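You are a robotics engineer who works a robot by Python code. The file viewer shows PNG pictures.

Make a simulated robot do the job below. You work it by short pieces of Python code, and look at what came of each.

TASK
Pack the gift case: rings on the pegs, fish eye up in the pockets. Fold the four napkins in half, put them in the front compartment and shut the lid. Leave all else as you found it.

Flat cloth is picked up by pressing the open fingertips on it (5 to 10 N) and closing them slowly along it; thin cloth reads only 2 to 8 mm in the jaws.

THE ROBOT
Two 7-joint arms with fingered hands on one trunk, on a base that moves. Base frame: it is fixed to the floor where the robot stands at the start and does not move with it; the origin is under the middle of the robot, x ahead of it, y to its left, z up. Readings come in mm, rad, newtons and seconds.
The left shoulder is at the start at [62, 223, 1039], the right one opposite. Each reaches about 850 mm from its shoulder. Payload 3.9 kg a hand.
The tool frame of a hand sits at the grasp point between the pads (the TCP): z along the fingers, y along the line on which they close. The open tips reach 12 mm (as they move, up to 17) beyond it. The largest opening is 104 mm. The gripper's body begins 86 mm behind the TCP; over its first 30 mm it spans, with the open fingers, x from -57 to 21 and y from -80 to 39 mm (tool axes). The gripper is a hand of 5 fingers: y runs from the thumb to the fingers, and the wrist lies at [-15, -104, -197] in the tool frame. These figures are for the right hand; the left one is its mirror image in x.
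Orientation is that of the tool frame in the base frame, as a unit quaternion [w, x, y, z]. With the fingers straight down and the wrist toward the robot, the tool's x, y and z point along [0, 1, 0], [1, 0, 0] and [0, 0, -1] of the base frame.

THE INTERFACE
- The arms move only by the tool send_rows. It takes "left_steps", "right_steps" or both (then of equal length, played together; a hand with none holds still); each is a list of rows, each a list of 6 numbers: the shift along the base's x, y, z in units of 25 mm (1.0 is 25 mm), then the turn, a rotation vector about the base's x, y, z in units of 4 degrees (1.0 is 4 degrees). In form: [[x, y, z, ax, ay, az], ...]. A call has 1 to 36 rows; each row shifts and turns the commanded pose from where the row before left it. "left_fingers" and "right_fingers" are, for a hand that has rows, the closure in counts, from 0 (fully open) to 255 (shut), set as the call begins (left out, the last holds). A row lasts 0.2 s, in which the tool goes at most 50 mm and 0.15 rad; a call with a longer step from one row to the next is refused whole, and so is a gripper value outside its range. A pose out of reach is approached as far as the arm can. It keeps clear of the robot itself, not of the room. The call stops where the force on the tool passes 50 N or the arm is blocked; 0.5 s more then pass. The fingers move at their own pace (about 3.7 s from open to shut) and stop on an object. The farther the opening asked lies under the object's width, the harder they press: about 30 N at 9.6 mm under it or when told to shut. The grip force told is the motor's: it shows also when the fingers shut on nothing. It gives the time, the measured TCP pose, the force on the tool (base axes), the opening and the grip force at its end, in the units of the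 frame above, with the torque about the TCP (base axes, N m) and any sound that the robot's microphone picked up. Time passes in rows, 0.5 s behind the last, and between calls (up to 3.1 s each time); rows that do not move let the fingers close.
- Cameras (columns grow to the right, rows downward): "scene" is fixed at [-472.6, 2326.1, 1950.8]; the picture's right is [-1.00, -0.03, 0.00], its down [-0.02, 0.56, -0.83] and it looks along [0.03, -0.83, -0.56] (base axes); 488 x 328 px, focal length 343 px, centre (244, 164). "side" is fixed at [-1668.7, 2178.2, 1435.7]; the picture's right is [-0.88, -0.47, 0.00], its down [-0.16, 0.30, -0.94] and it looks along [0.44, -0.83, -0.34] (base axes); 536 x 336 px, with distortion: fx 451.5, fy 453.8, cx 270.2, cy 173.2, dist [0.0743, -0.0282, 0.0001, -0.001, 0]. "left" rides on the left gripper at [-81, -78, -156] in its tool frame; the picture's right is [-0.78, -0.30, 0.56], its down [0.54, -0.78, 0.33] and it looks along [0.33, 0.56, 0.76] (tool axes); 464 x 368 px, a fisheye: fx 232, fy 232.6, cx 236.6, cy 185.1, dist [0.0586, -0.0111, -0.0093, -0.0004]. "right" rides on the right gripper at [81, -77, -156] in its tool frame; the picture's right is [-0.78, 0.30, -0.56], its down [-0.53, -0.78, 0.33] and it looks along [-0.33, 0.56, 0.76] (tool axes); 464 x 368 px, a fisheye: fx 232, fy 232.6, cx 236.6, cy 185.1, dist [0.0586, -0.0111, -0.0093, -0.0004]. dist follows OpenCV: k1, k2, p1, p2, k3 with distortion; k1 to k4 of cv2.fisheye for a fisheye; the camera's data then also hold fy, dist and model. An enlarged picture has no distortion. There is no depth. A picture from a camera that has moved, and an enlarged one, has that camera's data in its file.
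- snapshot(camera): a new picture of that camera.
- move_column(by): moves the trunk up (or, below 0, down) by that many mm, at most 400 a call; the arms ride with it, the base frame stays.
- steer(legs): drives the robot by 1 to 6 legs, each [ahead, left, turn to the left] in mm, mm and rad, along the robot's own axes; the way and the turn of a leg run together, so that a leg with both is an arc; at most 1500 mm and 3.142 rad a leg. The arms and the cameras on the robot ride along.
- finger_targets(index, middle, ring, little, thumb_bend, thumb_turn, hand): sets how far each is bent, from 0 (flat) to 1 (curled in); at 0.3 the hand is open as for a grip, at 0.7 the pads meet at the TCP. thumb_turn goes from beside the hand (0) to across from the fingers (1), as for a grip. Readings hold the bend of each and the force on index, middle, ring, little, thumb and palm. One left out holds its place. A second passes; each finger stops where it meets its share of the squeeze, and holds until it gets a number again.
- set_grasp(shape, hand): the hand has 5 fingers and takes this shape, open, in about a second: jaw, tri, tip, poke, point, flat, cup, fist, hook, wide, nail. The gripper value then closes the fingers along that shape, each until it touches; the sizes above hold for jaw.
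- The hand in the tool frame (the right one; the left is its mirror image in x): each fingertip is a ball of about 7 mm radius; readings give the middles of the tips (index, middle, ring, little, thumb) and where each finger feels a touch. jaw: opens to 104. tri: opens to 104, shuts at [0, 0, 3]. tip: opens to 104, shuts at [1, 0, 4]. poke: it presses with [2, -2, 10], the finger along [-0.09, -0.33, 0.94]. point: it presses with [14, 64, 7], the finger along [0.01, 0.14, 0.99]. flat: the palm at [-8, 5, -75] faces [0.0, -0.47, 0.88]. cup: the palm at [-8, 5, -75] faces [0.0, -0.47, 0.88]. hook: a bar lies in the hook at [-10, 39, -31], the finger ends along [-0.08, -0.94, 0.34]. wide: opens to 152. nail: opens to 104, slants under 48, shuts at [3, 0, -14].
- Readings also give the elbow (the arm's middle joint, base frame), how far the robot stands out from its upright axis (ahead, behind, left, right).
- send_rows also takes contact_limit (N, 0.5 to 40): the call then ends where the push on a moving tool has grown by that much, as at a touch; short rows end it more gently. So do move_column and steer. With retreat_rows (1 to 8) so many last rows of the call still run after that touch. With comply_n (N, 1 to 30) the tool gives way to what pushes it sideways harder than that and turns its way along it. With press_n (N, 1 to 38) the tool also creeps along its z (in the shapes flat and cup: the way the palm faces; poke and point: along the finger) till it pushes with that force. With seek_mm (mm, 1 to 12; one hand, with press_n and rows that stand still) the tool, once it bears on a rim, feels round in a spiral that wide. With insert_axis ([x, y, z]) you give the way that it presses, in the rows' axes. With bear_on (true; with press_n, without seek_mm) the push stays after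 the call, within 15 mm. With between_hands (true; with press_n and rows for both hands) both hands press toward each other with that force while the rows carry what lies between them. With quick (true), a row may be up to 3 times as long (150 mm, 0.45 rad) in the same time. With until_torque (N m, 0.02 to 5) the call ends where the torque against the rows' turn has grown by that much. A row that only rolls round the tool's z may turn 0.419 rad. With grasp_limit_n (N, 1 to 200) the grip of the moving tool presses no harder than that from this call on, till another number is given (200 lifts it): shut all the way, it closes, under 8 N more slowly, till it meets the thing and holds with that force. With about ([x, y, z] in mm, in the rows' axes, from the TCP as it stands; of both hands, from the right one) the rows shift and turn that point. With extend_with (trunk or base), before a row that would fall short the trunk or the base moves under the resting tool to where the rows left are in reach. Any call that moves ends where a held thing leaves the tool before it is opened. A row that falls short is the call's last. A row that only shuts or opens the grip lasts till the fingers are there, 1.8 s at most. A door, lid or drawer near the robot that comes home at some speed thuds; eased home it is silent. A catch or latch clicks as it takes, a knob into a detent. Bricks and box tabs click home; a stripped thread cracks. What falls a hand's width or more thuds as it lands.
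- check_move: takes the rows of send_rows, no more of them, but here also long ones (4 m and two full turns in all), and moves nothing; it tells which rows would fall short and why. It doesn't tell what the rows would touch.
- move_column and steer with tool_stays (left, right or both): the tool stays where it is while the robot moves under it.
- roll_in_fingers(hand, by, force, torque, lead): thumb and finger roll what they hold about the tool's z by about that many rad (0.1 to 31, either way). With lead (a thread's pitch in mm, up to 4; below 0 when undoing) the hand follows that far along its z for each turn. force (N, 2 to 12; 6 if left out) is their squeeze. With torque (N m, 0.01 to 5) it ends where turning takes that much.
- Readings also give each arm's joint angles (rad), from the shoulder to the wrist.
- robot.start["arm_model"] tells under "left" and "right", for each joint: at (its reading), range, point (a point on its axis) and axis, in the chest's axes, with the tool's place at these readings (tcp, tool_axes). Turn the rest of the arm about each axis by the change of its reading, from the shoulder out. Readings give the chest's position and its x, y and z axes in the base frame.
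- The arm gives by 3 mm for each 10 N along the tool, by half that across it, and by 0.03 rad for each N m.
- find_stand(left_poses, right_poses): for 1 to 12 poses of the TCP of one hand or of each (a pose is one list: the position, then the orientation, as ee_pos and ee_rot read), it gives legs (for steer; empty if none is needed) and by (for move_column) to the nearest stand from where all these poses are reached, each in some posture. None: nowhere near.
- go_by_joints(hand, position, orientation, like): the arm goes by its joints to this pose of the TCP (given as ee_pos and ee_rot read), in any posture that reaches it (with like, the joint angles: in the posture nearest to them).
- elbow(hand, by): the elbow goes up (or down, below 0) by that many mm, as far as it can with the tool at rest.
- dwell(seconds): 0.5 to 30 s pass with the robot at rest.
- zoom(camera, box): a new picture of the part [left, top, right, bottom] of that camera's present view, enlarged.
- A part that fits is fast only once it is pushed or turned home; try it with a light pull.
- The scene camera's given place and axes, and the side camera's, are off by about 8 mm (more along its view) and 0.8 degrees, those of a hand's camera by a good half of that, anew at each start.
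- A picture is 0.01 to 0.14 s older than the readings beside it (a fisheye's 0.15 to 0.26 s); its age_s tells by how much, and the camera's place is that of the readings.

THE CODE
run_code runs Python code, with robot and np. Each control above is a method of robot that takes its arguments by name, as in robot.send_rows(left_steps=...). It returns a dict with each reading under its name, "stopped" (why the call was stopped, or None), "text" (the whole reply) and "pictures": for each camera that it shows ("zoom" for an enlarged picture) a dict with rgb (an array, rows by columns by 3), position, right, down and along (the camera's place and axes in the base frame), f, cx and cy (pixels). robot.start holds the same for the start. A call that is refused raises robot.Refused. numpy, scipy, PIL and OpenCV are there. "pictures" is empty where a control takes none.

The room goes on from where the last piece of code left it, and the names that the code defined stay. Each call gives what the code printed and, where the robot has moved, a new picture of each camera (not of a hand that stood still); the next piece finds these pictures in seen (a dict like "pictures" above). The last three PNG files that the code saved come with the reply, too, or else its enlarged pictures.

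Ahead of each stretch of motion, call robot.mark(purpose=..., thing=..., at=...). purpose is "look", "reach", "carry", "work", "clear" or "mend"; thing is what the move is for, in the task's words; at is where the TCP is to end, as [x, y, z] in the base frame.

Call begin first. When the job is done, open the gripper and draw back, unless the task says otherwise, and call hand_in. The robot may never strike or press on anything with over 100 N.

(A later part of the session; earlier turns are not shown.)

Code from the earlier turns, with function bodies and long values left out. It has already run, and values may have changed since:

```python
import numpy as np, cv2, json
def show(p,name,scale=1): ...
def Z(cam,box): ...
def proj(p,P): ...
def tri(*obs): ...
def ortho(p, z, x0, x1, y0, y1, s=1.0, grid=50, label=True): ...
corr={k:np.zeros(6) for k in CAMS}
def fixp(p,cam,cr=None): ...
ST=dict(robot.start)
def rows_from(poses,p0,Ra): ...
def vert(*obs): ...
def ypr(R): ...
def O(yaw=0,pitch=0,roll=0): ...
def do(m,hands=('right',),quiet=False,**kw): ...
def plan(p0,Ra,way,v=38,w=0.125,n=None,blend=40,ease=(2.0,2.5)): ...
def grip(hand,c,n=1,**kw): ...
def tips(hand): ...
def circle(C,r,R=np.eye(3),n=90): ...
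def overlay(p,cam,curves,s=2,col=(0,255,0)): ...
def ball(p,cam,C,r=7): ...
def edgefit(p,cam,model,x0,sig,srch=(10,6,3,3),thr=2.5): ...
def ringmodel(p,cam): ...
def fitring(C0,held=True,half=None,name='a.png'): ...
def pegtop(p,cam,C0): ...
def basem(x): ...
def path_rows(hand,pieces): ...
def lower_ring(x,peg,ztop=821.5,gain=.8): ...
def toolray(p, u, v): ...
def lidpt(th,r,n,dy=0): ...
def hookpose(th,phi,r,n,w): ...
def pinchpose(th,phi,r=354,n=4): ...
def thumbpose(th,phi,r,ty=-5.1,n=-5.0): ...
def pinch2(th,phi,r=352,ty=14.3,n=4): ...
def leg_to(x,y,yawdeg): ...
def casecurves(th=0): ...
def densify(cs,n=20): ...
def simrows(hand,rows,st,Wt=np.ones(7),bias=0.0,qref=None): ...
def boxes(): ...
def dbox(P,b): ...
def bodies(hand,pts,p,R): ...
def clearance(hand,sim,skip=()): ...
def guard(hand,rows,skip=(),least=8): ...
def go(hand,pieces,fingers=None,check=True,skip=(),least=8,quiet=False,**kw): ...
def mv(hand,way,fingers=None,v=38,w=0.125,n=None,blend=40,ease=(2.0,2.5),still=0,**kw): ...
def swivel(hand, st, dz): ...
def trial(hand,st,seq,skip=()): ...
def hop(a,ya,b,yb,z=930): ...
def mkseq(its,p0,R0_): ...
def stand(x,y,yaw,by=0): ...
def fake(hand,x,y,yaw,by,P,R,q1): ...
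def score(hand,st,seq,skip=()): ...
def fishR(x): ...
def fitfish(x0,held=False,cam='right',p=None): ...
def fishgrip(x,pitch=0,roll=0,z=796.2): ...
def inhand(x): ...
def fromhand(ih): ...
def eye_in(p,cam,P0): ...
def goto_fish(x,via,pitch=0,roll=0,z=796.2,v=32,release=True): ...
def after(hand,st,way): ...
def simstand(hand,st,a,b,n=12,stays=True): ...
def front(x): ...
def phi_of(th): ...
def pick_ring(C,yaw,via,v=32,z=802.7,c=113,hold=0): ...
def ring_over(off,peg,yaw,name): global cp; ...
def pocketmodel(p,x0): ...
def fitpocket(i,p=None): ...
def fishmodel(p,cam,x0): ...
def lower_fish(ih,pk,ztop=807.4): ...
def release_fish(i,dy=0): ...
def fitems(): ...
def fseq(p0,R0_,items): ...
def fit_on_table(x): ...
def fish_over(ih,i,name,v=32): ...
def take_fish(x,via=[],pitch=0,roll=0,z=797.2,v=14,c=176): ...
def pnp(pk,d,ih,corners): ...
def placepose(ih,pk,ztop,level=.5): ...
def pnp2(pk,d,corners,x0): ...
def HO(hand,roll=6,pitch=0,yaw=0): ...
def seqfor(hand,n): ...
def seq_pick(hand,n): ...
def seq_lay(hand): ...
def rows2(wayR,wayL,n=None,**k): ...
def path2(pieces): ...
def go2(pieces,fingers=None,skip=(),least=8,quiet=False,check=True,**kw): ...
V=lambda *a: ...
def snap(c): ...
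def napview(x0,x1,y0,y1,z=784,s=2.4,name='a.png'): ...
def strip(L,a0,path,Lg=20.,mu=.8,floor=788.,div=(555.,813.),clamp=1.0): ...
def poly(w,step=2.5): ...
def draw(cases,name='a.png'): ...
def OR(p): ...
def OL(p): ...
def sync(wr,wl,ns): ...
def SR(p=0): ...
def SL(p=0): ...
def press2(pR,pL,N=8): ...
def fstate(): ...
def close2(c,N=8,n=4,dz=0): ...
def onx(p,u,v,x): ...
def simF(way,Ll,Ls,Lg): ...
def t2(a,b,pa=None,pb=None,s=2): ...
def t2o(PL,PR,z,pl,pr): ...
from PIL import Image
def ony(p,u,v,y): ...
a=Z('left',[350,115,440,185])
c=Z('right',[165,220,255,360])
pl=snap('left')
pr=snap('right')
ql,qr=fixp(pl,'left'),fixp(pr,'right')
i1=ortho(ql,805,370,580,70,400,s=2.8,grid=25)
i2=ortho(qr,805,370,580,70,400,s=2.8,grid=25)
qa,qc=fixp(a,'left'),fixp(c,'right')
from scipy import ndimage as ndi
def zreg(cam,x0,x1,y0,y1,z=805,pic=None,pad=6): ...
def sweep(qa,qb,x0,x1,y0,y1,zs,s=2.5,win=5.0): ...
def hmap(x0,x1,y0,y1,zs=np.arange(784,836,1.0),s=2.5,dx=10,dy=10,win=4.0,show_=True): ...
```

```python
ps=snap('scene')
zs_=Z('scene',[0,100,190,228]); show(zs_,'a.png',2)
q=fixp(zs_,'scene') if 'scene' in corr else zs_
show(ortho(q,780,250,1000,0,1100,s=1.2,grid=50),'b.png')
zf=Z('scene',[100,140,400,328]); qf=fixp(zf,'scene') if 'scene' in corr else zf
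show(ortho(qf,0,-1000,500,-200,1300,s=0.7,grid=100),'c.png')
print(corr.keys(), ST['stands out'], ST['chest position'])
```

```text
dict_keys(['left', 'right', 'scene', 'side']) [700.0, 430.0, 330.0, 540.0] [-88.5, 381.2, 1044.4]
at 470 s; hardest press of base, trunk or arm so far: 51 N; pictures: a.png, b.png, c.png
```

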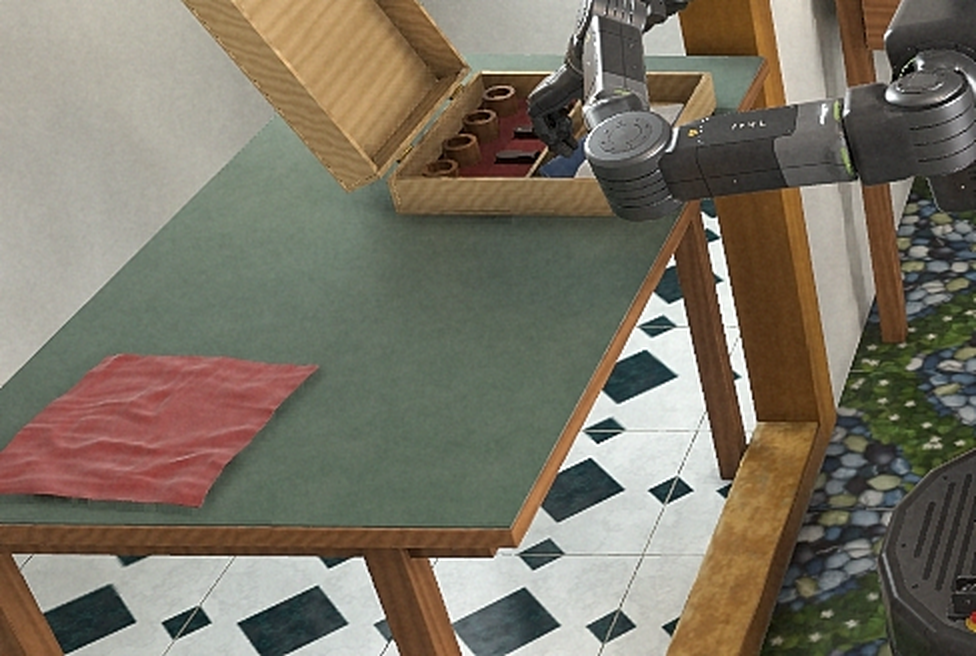

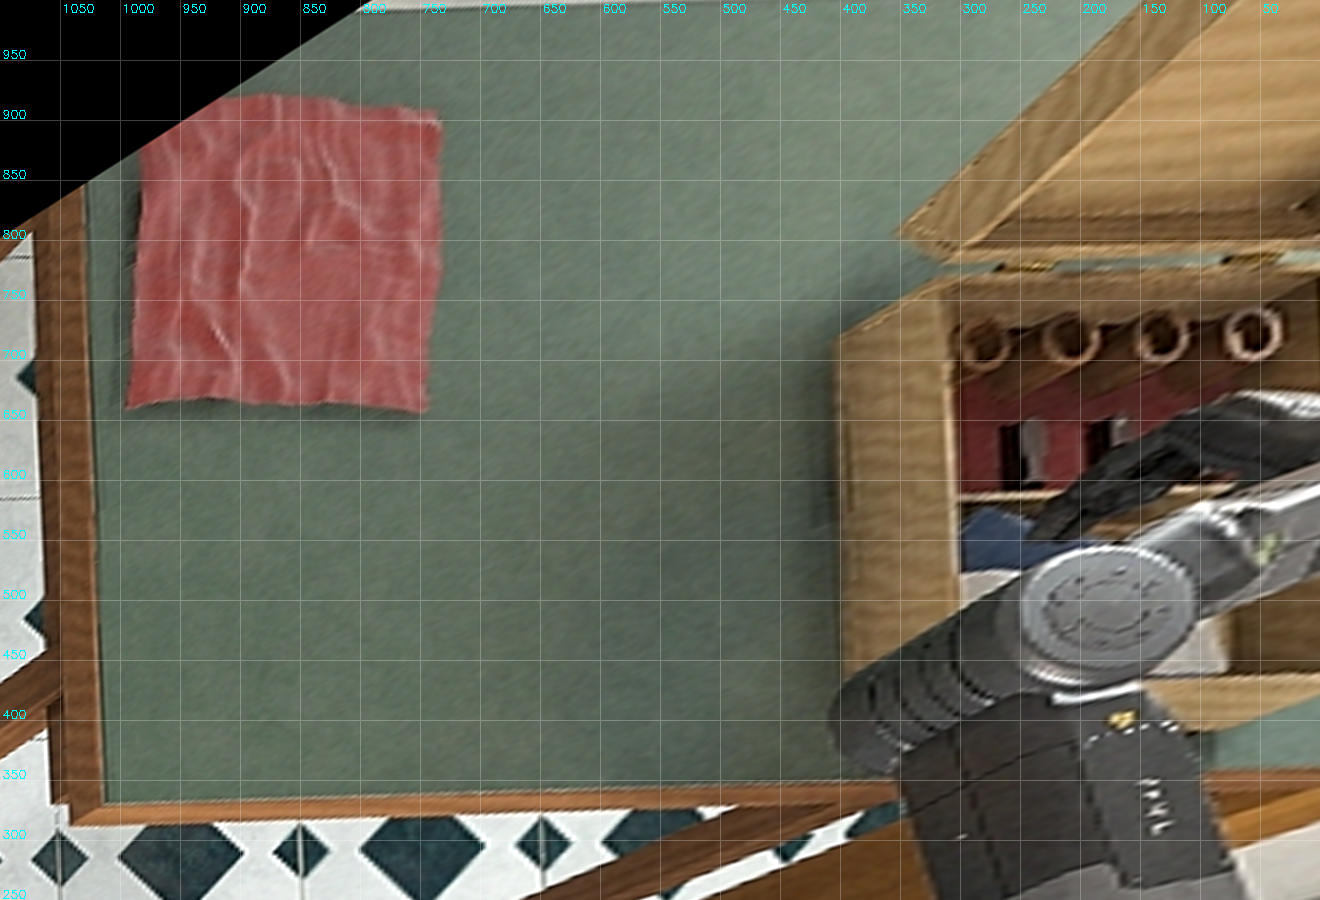

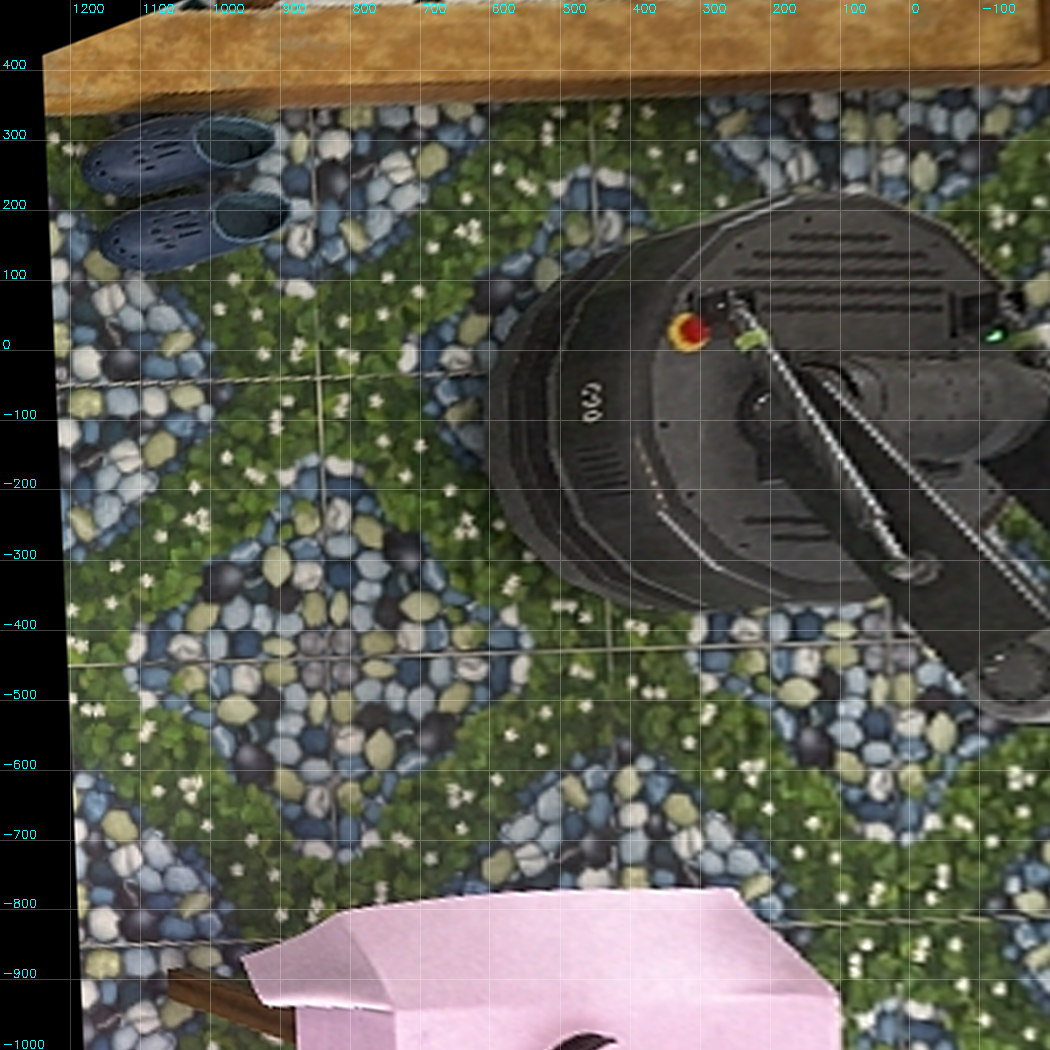

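```python
r4=hmap(470,560,290,370,dx=5,dy=8,win=2.5,s=4)
show(np.hstack([r4[0]['rgb'],r4[1]['rgb']]),'a.png',2)
r5=hmap(470,560,100,180,dx=5,dy=8,win=2.5,s=4)
show(np.hstack([r5[0]['rgb'],r5[1]['rgb']]),'b.png',2)
```

```text
x\y  365   357   349   341   333   325   317   309   301   293 
  555  811?  809?  805?  827?  828?  829?  816   816   816   816 
  550  799?  813?  807?  829?  790?  831?  818   817   818   817 
  545  830?  797?  824?  804?  809?  818?  821?  809   808   805 
  540  830   792?  830?  795?  804?  818?  802?  815   814   814 
  535  832?  821?  785?  825?  831?  818?  797?  820?  805?  819 
  530  822?  823?  798?  826?  785?  818?  819?  833?  811?  824?
  525  823?  825?  823?  802?  830?  801?  789?  833?  811?  801?
  520  826?  784   791?  791?  800?  788?  787?  787?  787?  833?
  515  820?  786   791   790   806?  795?  788?  791?  829?  788 
  510  801?  802   791   792   797   799   798?  796   797   786 
  505  821?  802   800   799   799   802   805   805   804   804 
  500  789?  801   799   798   805   805   805   806   810   806 
  495  801?  801   818   798   821?  818   805   806   806   807 
  490  807?  816?  818?  798?  799?  831?  806   807   807   808?
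  485  804?  815?  786?  802?  801?  805?  807   808   809   810 
  480  809?  796?  818?  789?  802?  803?  806?  807?  808?  810 
  475  786?  801?  813?  795?  798?  800?  800?  798?  803?  810?
  x\y  175   167   159   151   143   135   127   119   111   103 
  555  817   817   818   818   793?  814?  835?  834?  825?  789?
  550  819?  819?  820?  821?  821?  817?  827   827?  792?  808?
  545  786   785   784   784   829?  819?  784?  828?  813?  809?
  540  786   787   788   786   786?  787?  785?  828?  814?  806?
  535  786   787?  787?  793?  807?  818?  801?  828?  798?  807?
  530  789?  815?  799?  817?  819?  784?  806?  806?  795?  819?
  525  800?  801?  820?  803?  805?  808   809   809?  796?  834?
  520  810?  809   808   808   809   810   814?  798?  830?  784?
  515  811   811   810   811   811   816   825   794?  799?  788?
  510  814   814   814   813   812   814   827?  797?  795?  793 
  505  814   814   813   813   811   809   808?  815?  796?  809?
  500  812   812   811   811   810   808   807?  790?  808?  790?
  495  810   810   809   810   810   808   808   807   808   791?
  490  809   808   808   808   809   808   807   806   806   817?
  485  805   806   805   806   806   805   805   805   804   801?
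  480  800   801   801   801   803   802   802   822?  792   832?
  475  796   797   797   797   798   798   798   797   793   789?
at 470 s; hardest press of base, trunk or arm so far: 51 N; pictures: a.png, b.png
```

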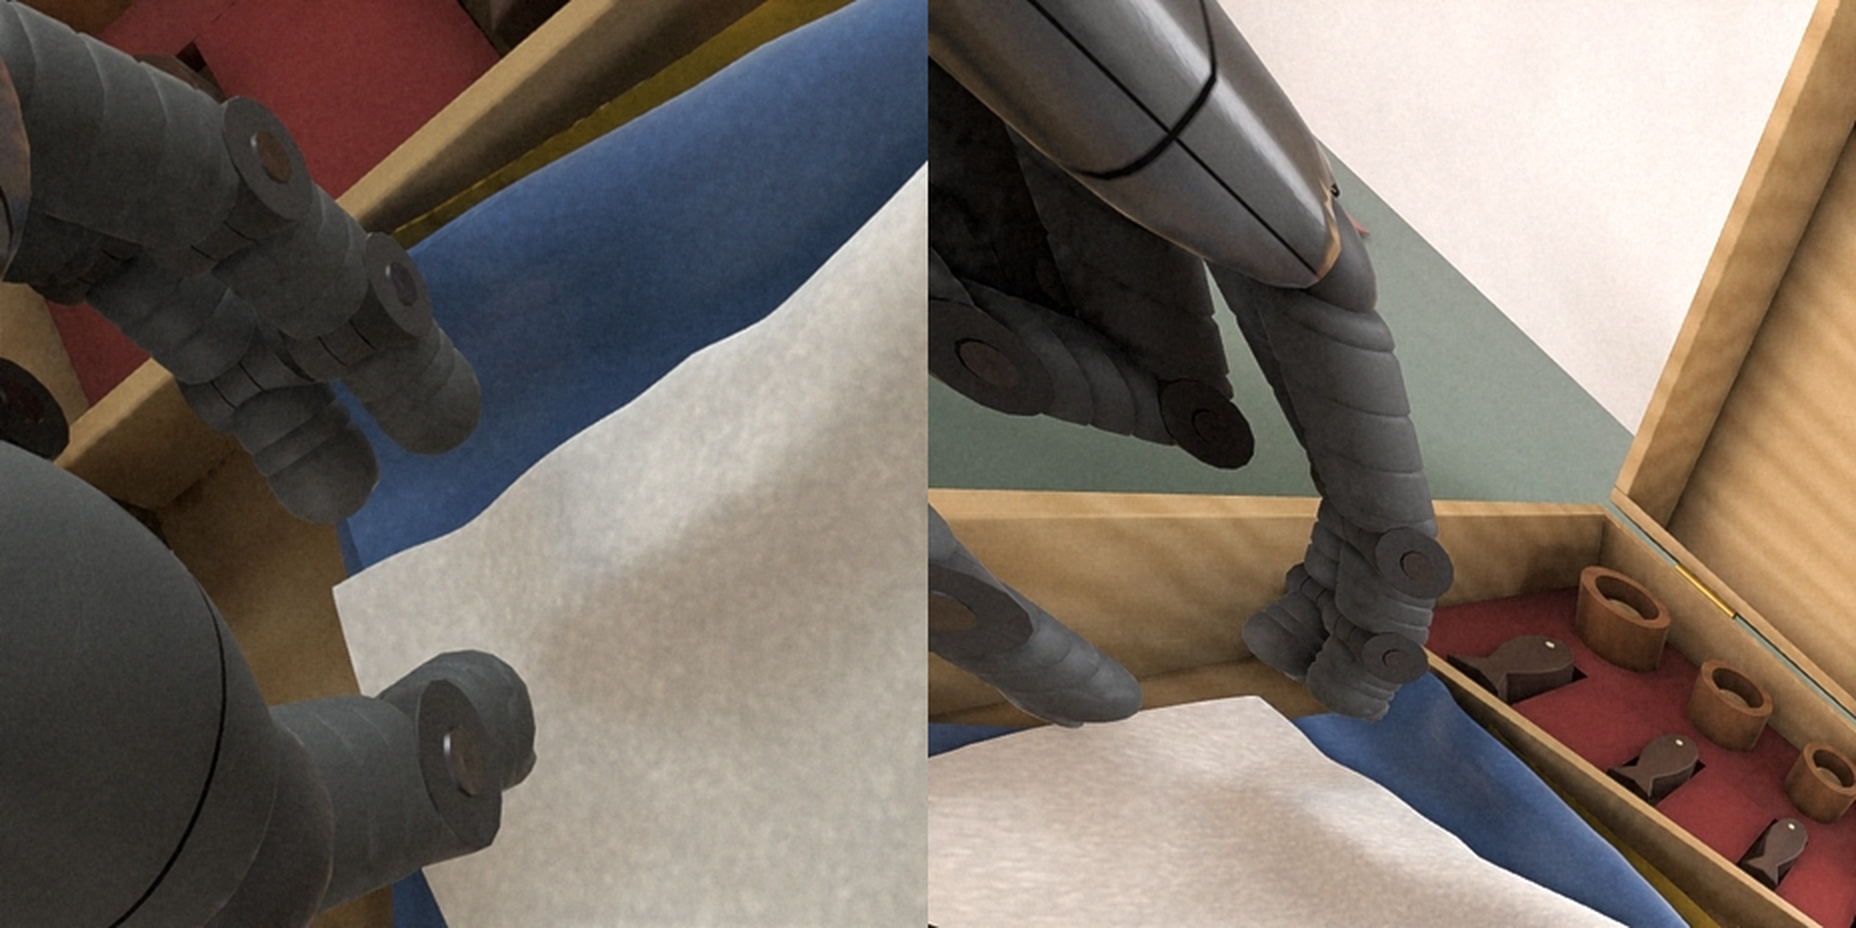

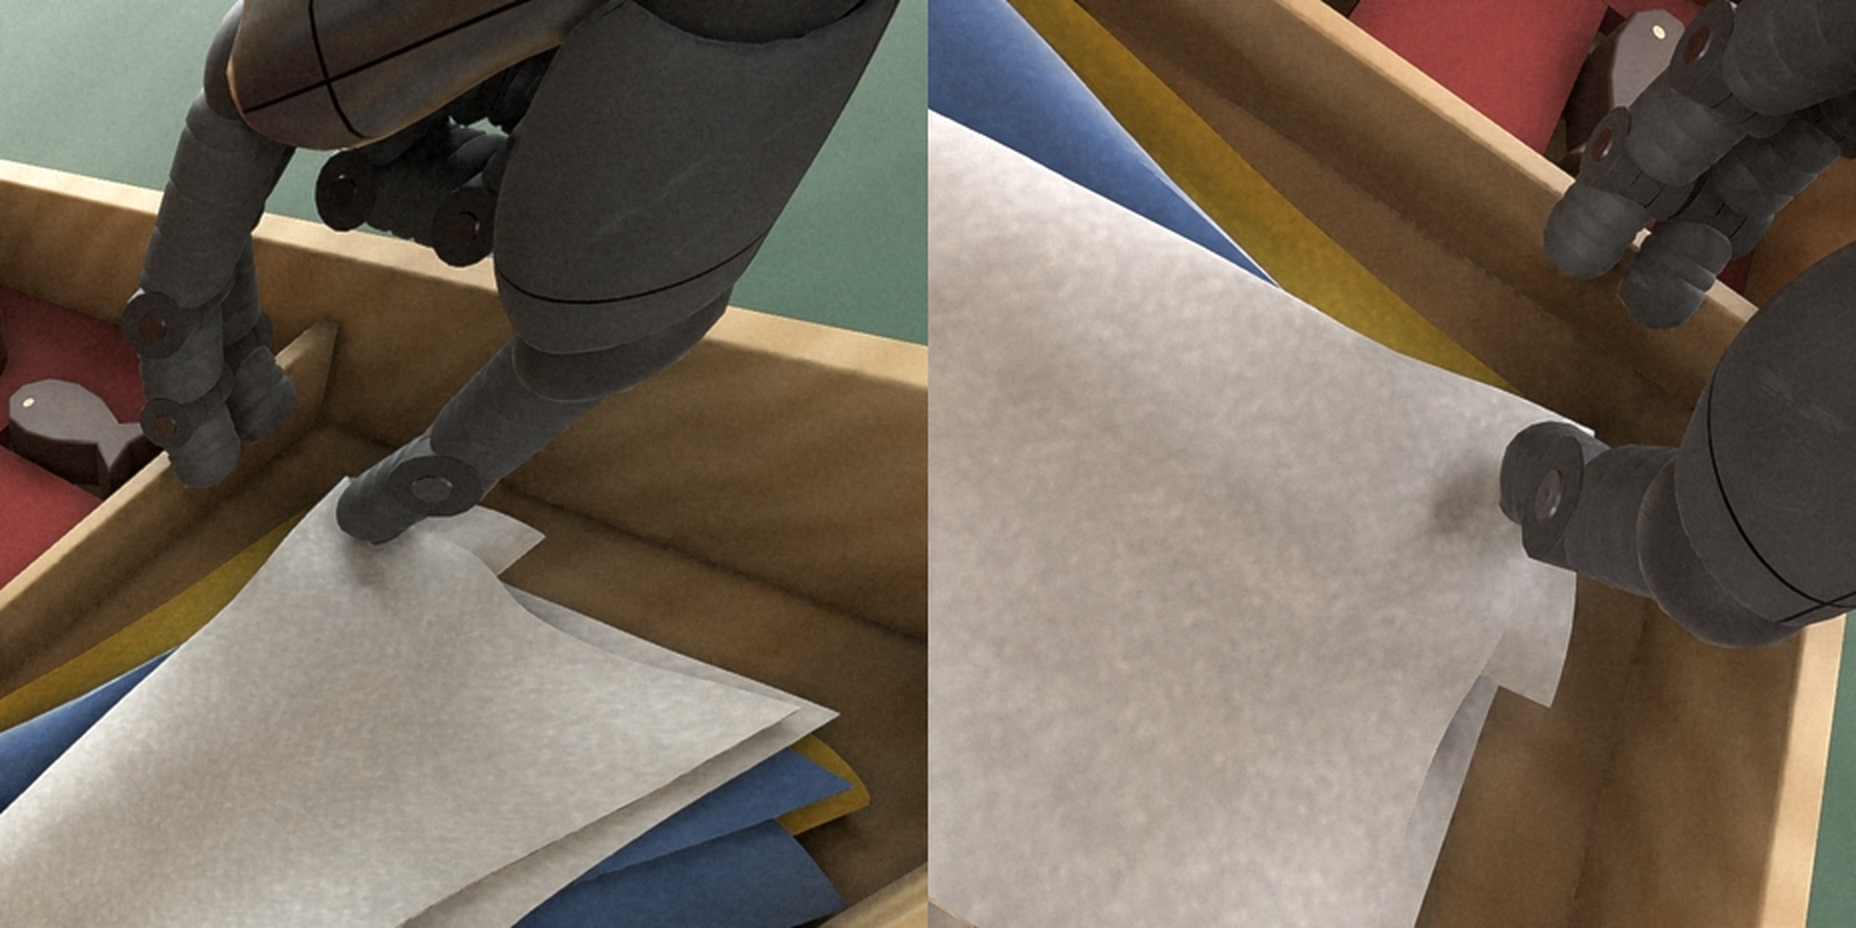

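```python
def tippose(T,F,y,yaw,roll):
    T=np.array(T,float);F=np.array(F,float); d=F-T
    R=O(yaw,np.degrees(np.arctan2(d[1],d[0])),roll); m=(T+F)/2
    return V(m[0],y,m[1])-R@[0,0,3.7],R
A_R=tippose((497.5,808),(537.5,801),131.5,5,1.5); A_L=tippose((479,802.5),(520,799),335,-5,-1.5)
print(A_R[0],ypr(A_R[1]),A_L[0],ypr(A_L[1]))
robot.mark(purpose='mend',thing='white napkin (take hold of its fold to get the pleat out)',at=A_R[0].tolist())
wr=[(V(520,131,826),O(5,-2,1.5),8),A_R]; wl=[(V(501,335,826),O(-5,-4,-1.5),8),A_L]
r=go2([(wr,wl,dict(n=7,ease=(1.5,2.5))),('hold',2)],fingers=189,least=5)
print(tips('right')[[0,1,4]],tips('left')[[0,1,4]])
def ends(name='a.png',h=30):
    ims=[]
    for cam,hand in(('left','left'),('right','left'),('left','right'),('right','right')):
        P=tips(hand)[[0,1,4]].mean(0); p=fixp(snap(cam),cam); u,v=proj(p,P); hh=h*(1.5 if cam==hand else 1.3)
        u=min(max(u,hh),463-hh); v=min(max(v,hh),367-hh)
        ims.append(Z(cam,[int(u-hh),int(v-hh),int(u+hh),int(v+hh)]))
    im=np.vstack([np.hstack([cv2.resize(i['rgb'],(464,464)) for i in ims[:2]]),np.hstack([cv2.resize(i['rgb'],(464,464)) for i in ims[2:]])]); show(im,name,1.5 if False else 1); return ims
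e=ends()
```

```text
[518.14 131.46 808.14] [ 5.   -9.93  1.5 ] [499.82 335.07 804.44] [-5.   -4.88 -1.5 ]
  clear: [(32, 'palm', 'case', 6), (82, 'palm', 'table', 6), (86, 'wrist', 'case', 0)] elbow-> [196. -45. 958.]
  clear: [(30, 'palm', 'case', 6), (81, 'palm', 'table', 6), (84, 'wrist', 'case', 7)] elbow-> [274. 630. 986.]
  cam gap 65 rows 9
t=472.9 stop=None base=[-116.5, 379.2, -0.003]
  right p=[521.8, 131.6, 822.2] ypr=[ 4.79 -7.66  1.21] F=[1.4, -2.5, 21.0] open=26.5 grip=0.1 ff=[0.0, 20.0, 0.0, 0.0, 0.0, 0.0] elbow=[193.0, -47.0, 965.0] q=[1.44, 0.73, -1.07, 1.44, 1.05, -1.36, 0.53]
  left p=[500.1, 335.5, 804.7] ypr=[-4.52 -4.9  -1.25] F=[-0.9, 0.8, 0.6] open=25.2 grip=0.0 ff=[0.0, 0.7, 0.0, 0.1, 0.0, 0.1] elbow=[272.0, 630.0, 988.0] q=[1.6, 0.13, -1.41, 1.3, 0.9, -1.37, 1.11]
  extra {'left_mean force': [0.03, 0.59, 0.44], 'left_touch': [None, [10.2, 46.9, -14.7], None, None, None], 'right_mean force': [1.93, -1.63, 21.12], 'right_touch': [None, [-9.7, 35.8, 0.7], None, None, None], "left joints allow a turn about the tool's z of": [1.571, -1.222], "right joints allow a turn about the tool's z of": [1.92, -1.396], 'hardest press of base, trunk or arm so far': '51 N', 'stops so far': 1}
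[[541.55 142.47 815.49]
 [541.19 123.99 814.85]
 [500.52 129.89 821.74]] [[518.63 324.92 799.23]
 [521.23 342.78 799.03]
 [479.15 337.3  804.09]]
at 473 s; hardest press of base, trunk or arm so far: 51 N; pictures: scene, right, left, side, a.png
```

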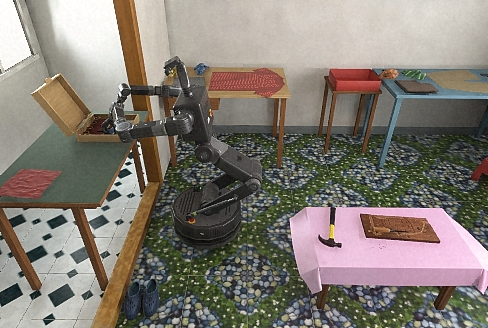

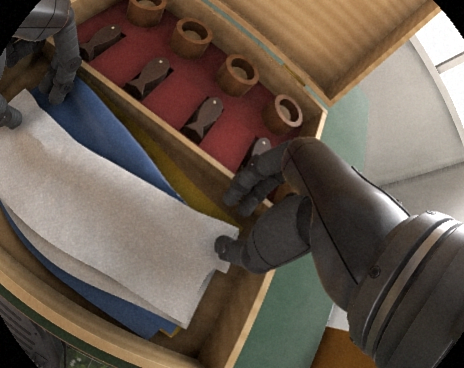

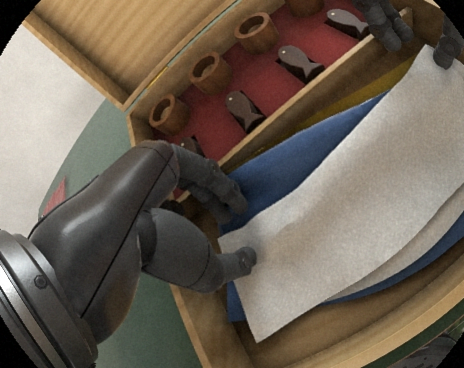

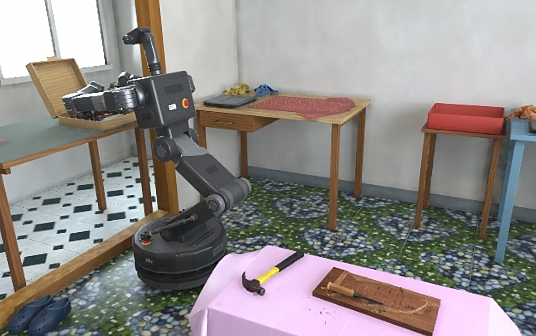

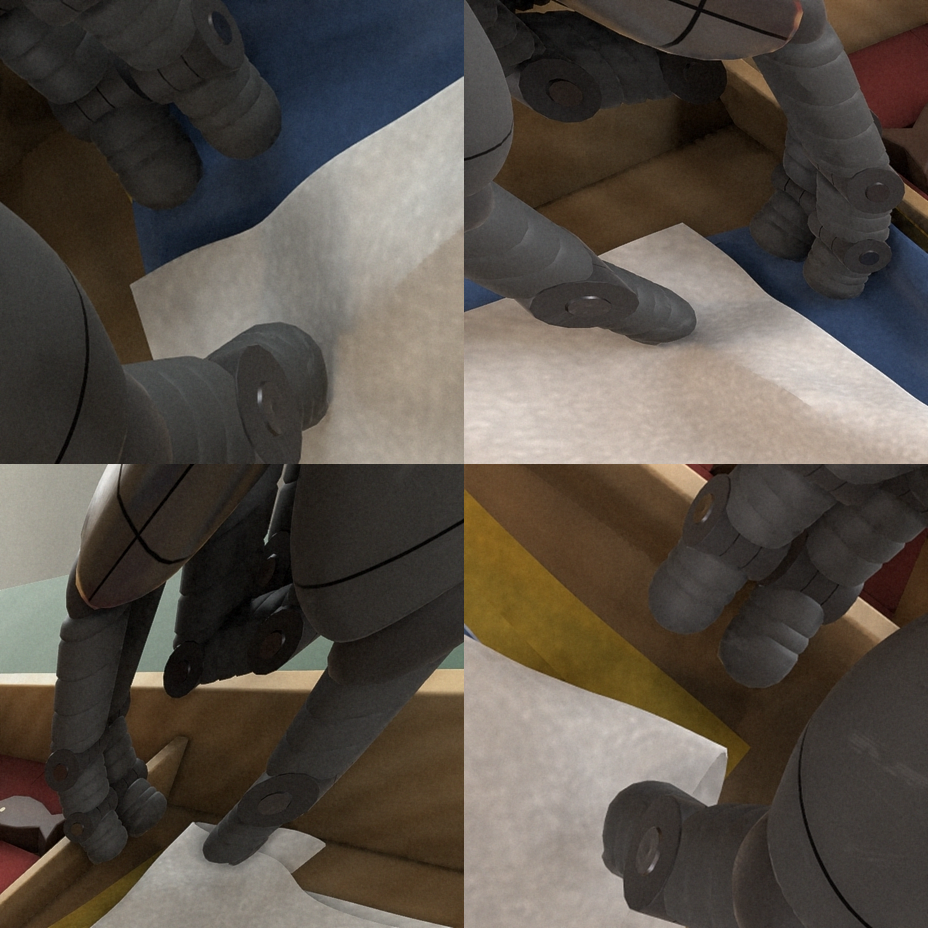

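```python
B_R=tippose((495,805.5),(535.5,809),131.5,5,1.5)
robot.mark(purpose='mend',thing='white napkin (take hold of its fold to get the pleat out)',at=B_R[0].tolist())
ps_=plan(A_R[0],A_R[1],[(V(517,131.5,820),O(5,1,1.5),6),B_R],n=6,ease=(0.5,2))
rows=rows_from(ps_,*A_R)+[[0]*6]*2
r=do('send_rows',hands=('right','left'),right_steps=rows)
print(B_R[0],ypr(B_R[1]),tips('right')[[0,1,4]])
e=ends()
```

```text
t=474.8 stop=None base=[-116.5, 379.2, -0.003]
  right p=[514.6, 131.1, 811.5] ypr=[4.81 4.76 1.42] F=[-0.1, 0.1, 0.5] open=27.2 grip=0.0 ff=[0.0, 0.0, 0.0, 0.1, 0.1, 0.0] elbow=[156.0, -77.9, 947.0] q=[1.3, 0.86, -1.04, 1.68, 0.87, -1.17, 0.68]
  left p=[500.9, 334.9, 805.2] ypr=[-4.44 -4.82 -1.32] F=[-0.8, 0.1, 0.9] open=26.0 grip=0.0 ff=[0.0, 1.0, 0.0, 0.1, 0.0, 0.0] elbow=[272.0, 631.0, 989.0] q=[1.6, 0.14, -1.41, 1.31, 0.9, -1.38, 1.11]
  extra {'left_mean force': [-0.73, 0.51, 0.81], 'left_touch': [None, [9.6, 48.5, -13.8], None, None, None], 'right_mean force': [-0.1, 0.1, 0.49], "right joints allow a turn about the tool's z of": [2.618, -2.094], 'hardest press of base, trunk or arm so far': '51 N', 'stops so far': 1}
[514.94 131.38 810.93] [5.   4.94 1.5 ] [[535.3  142.07 809.41]
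 [536.21 125.59 809.06]
 [493.91 129.44 806.46]]
at 475 s; hardest press of base, trunk or arm so far: 51 N; pictures: scene, right, side, a.png
```

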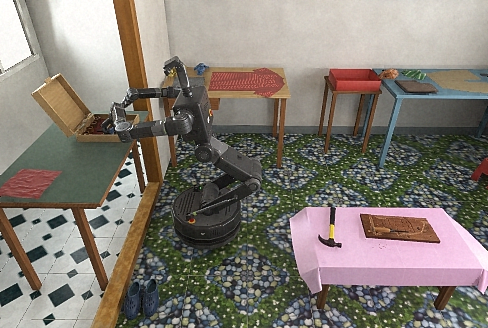

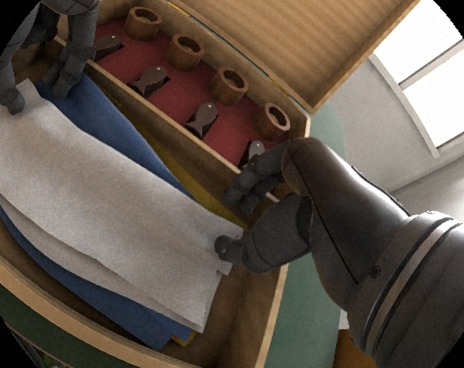

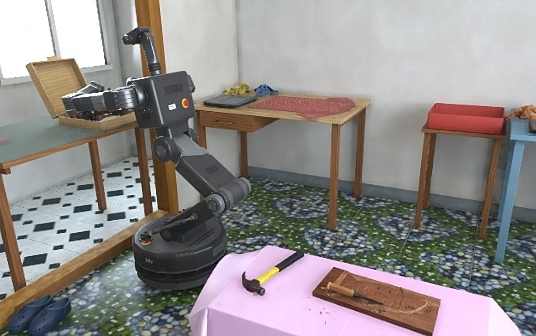

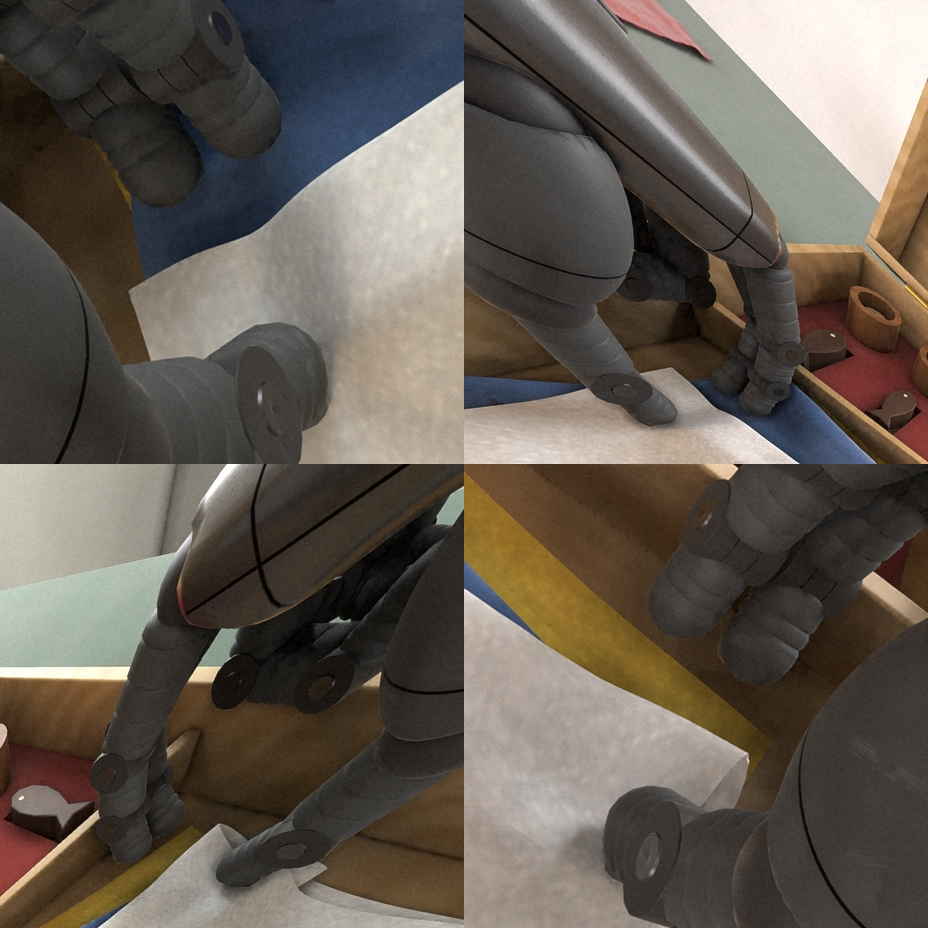

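```python
r4=hmap(480,530,305,365,dx=4,dy=6,win=2.0,s=5)
r5=hmap(490,540,105,165,dx=4,dy=6,win=2.0,s=5)
show(np.vstack([np.hstack([r4[0]['rgb'],r4[1]['rgb']]),np.hstack([r5[0]['rgb'],r5[1]['rgb']])]),'a.png',1.5 if False else 2)
print(tips('left')[[0,1,4]])
```

```text
x\y  360   354   348   342   336   330   324   318   312   306 
  525  830?  832?  797?  801   789?  801   812?  813?  784?  813?
  521  831?  832   802?  801?  821?  801?  793?  833?  785?  814?
  517  812?  832   785?  817?  810?  806?  818?  832?  818?  815?
  513  813?  798   792   788   818?  792?  819?  832?  816?  795?
  509  798   798   799   794   793   796   799   800   798   798 
  505  798   796   794   801   801   796   799   801   802   802 
  501  797   796   794?  792   793   808   799?  801   802   802 
  497  790   797   784?  791   793   812   786?  802   802   802 
  493  805?  814   806?  828   804   820?  797?  802?  803   804 
  489  822?  814   824?  812   807   813   799?  803   804   804 
  485  802?  797?  825?  833   795?  816   800?  803   804   805 
  481  834?  814?  808?  833   794   816   830   802   804   805 
  x\y  160   154   148   142   136   130   124   118   112   106 
  535  785?  832?  811?  784?  784?  809?  813?  811?  800?  805 
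  531  808?  786?  788?  823?  827?  826?  819?  811?  818?  805?
  527  813?  798?  789?  824?  801?  797?  820?  797?  808?  805?
  523  794?  803?  797?  799?  799   799   800   800   810?  786?
  519  799   799   799   799   799   801   802   801?  810?  803?
  515  800   800   801   801   802   802   803   805   811   805?
  511  804?  801?  804?  803?  802   800?  812?  803   802?  793?
  507  808?  827?  804?  813?  799?  800?  812   827?  813?  822?
  503  807?  806?  829?  799?  803   804   822   786?  810?  832?
  499  805?  803?  800?  799   802   813?  822?  784?  795?  784?
  495  819?  802?  793?  798   798   818?  802?  823?  786?  792?
  491  809?  802   810?  800   798?  793?  791?  784?  786   815?
[[519.45 324.34 799.77]
 [522.77 341.93 799.09]
 [479.95 336.67 804.56]]
at 475 s; hardest press of base, trunk or arm so far: 51 N; pictures: a.png
```

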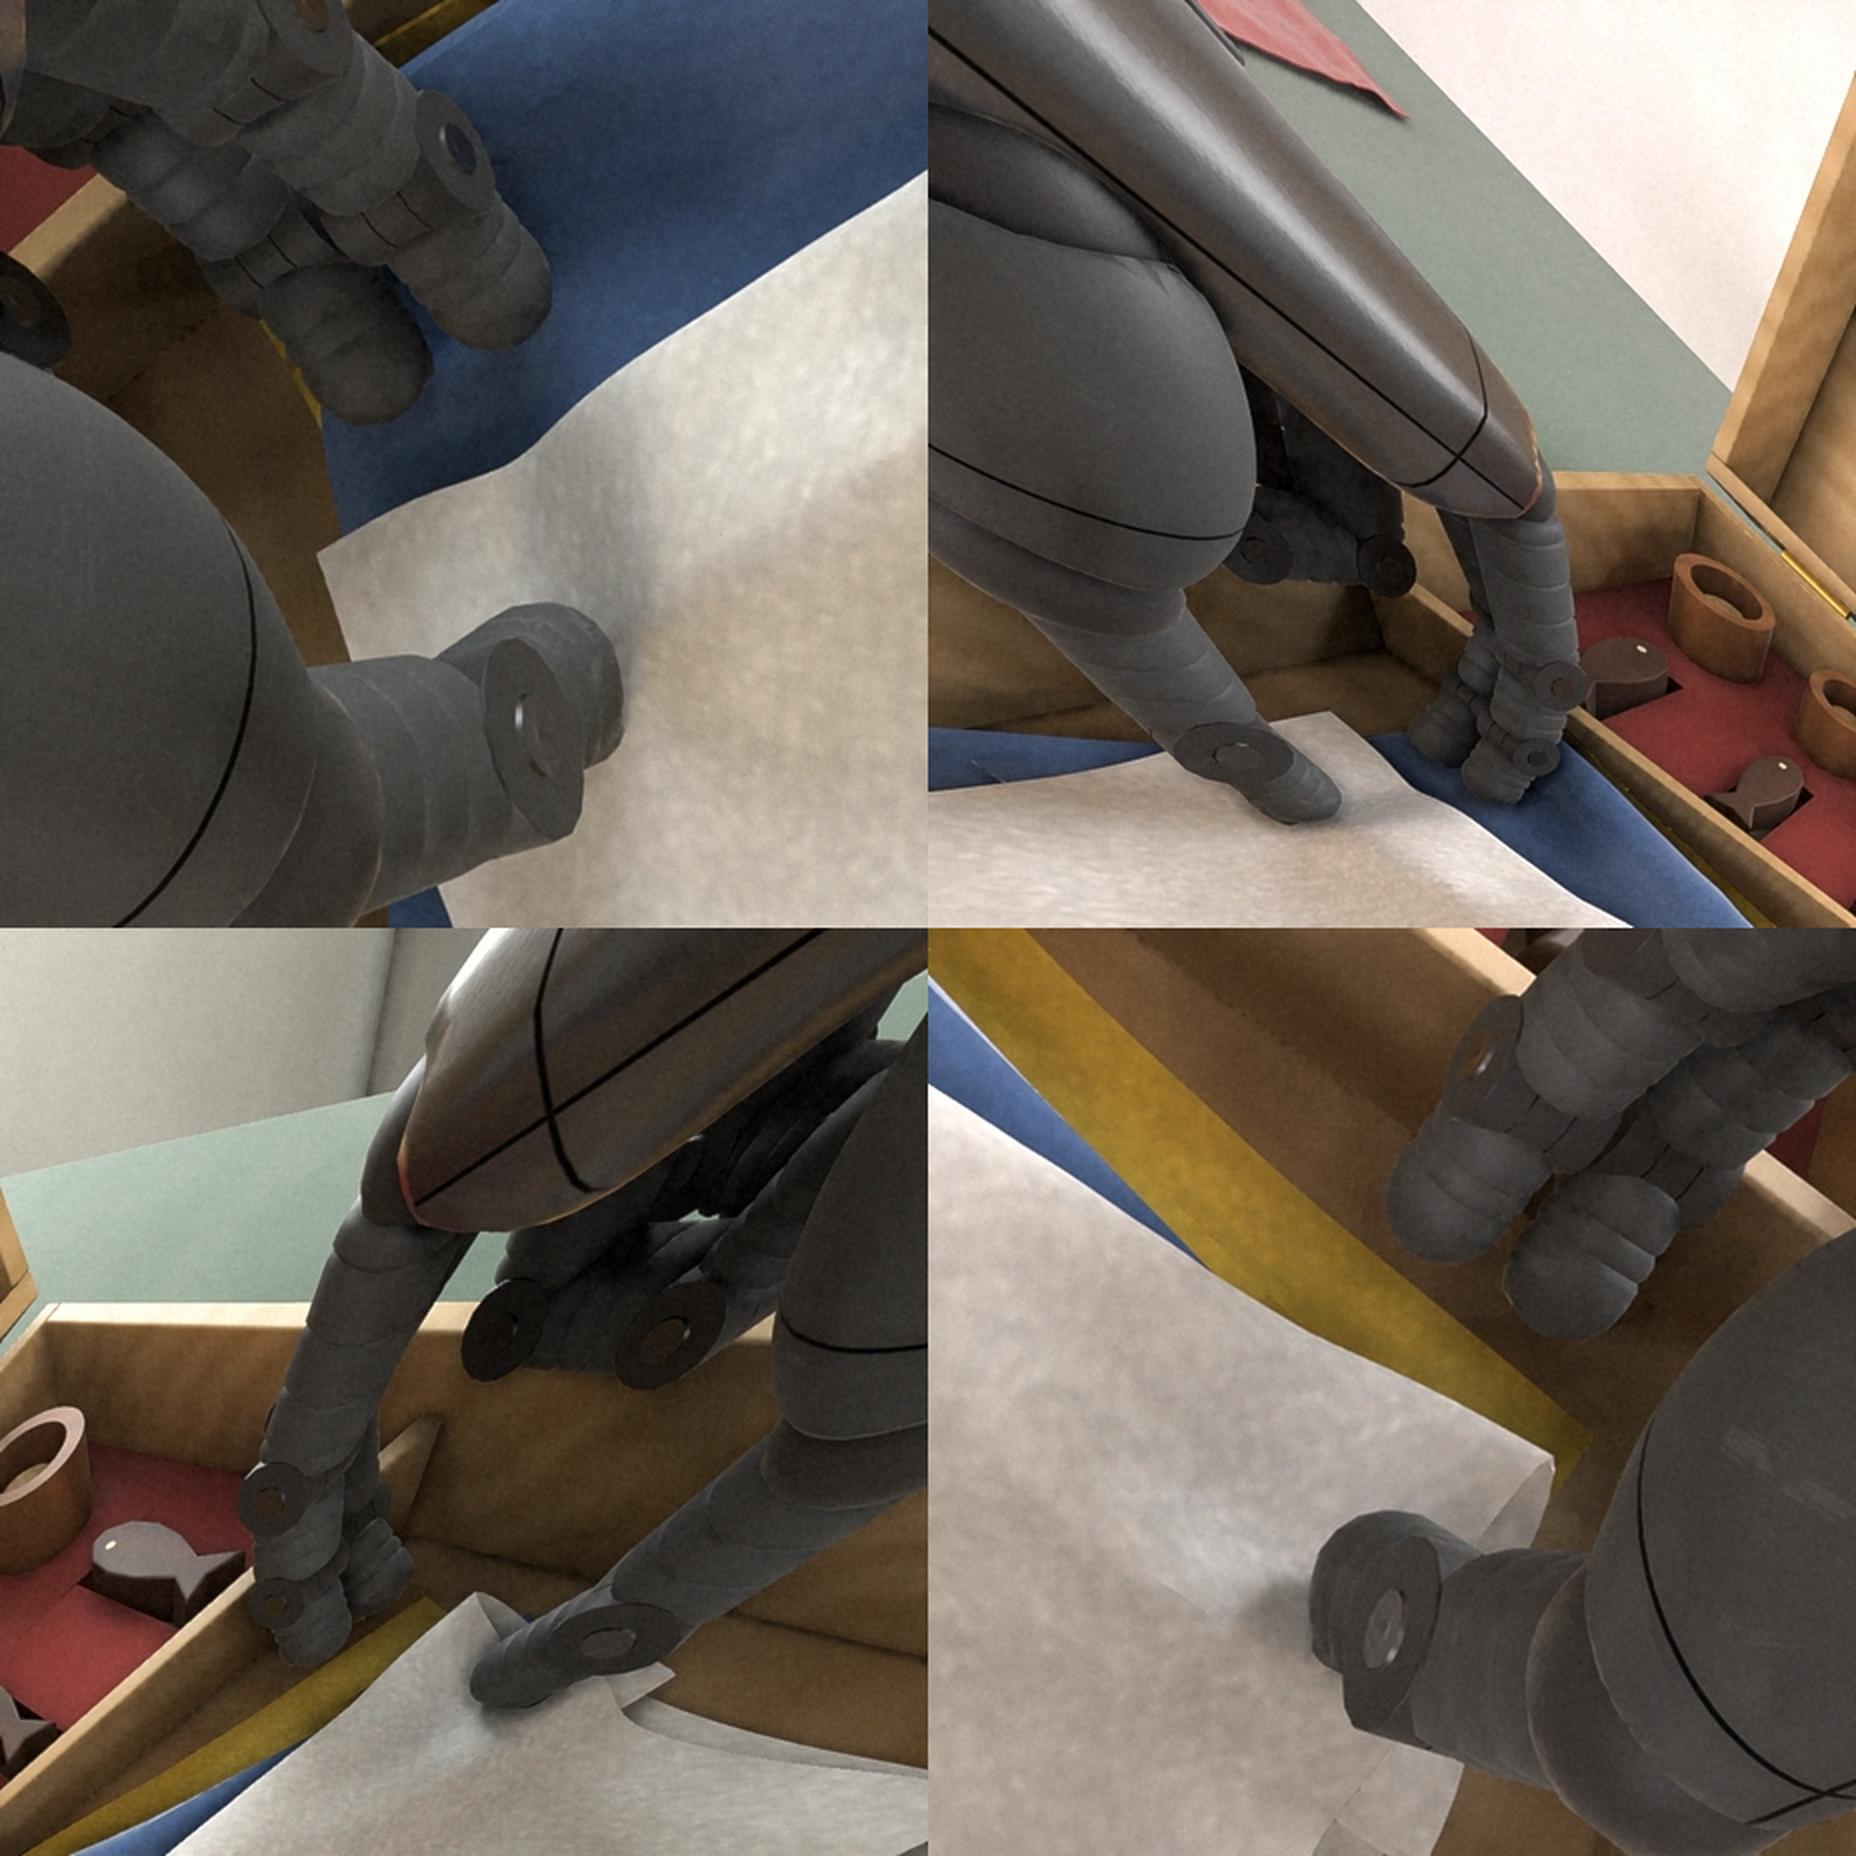

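```python
PR=lambda T,F: tippose(T,F,131.5,5,1.5)
PL=lambda T,F: tippose(T,F,335,-5,-1.5)
wr=[(*PR((492,813.5),(533.5,809)),3),(*PR((487,812.5),(528,805.3)),3),PR((481.5,812),(522,803.5))]
wl=[(*PL((477.5,807),(518,799.5)),3),(*PL((474,808),(514,799)),3),PL((470,808),(510,799))]
r=go2([(wr,wl,dict(n=6,ease=(0.5,2))),('hold',2)],least=5)
print(tips('right')[[0,1,4]],tips('left')[[0,1,4]])
def endv(name='a.png',sL=(480,530,305,365),sR=(490,540,105,165)):
    ims=[zreg('left',*sL),zreg('right',*sL),zreg('left',*sR),zreg('right',*sR)]
    f=lambda i: cv2.resize(i['rgb'],(700,700),interpolation=cv2.INTER_CUBIC)
    show(np.vstack([np.hstack([f(ims[0]),f(ims[1])]),np.hstack([f(ims[2]),f(ims[3])])]),name); return ims
e=endv()
```

```text
clear: [(34, 'palm', 'case', 5), (85, 'palm', 'table', 5), (85, 'wrist', 'case', 0)] elbow-> [192. -52. 961.]
  clear: [(29, 'palm', 'case', 4), (80, 'palm', 'table', 4), (87, 'wrist', 'case', 0)] elbow-> [276. 617. 992.]
  cam gap 59 rows 8
t=477.1 stop=None base=[-116.5, 379.2, -0.003]
  right p=[502.7, 131.7, 810.8] ypr=[  5.05 -11.46   1.65] F=[0.1, 0.1, 0.2] open=27.2 grip=0.0 ff=[0.0, 0.0, 0.0, 0.0, 0.0, 0.1] elbow=[188.0, -51.0, 961.0] q=[1.41, 0.75, -1.06, 1.48, 1.08, -1.41, 0.54]
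  left p=[490.2, 334.9, 806.8] ypr=[ -5.12 -12.45  -1.37] F=[0.4, 0.4, 0.2] open=25.5 grip=0.2 ff=[0.0, 0.0, 0.1, 0.0, 0.0, 0.1] elbow=[274.0, 619.0, 992.0] q=[1.61, 0.1, -1.37, 1.22, 1.02, -1.44, 1.02]
  extra {'left_mean force': [0.45, 0.39, -0.08], 'right_mean force': [-0.01, 0.12, 0.36], "left joints allow a turn about the tool's z of": [1.571, -1.047], "right joints allow a turn about the tool's z of": [2.094, -1.396], 'hardest press of base, trunk or arm so far': '51 N', 'stops so far': 1}
[[521.92 142.65 802.81]
 [522.32 125.79 803.96]
 [481.44 129.92 811.76]] [[507.74 324.2  798.86]
 [509.62 342.28 797.74]
 [469.37 336.91 808.96]]
at 477 s; hardest press of base, trunk or arm so far: 51 N; pictures: scene, right, left, side, a.png
```

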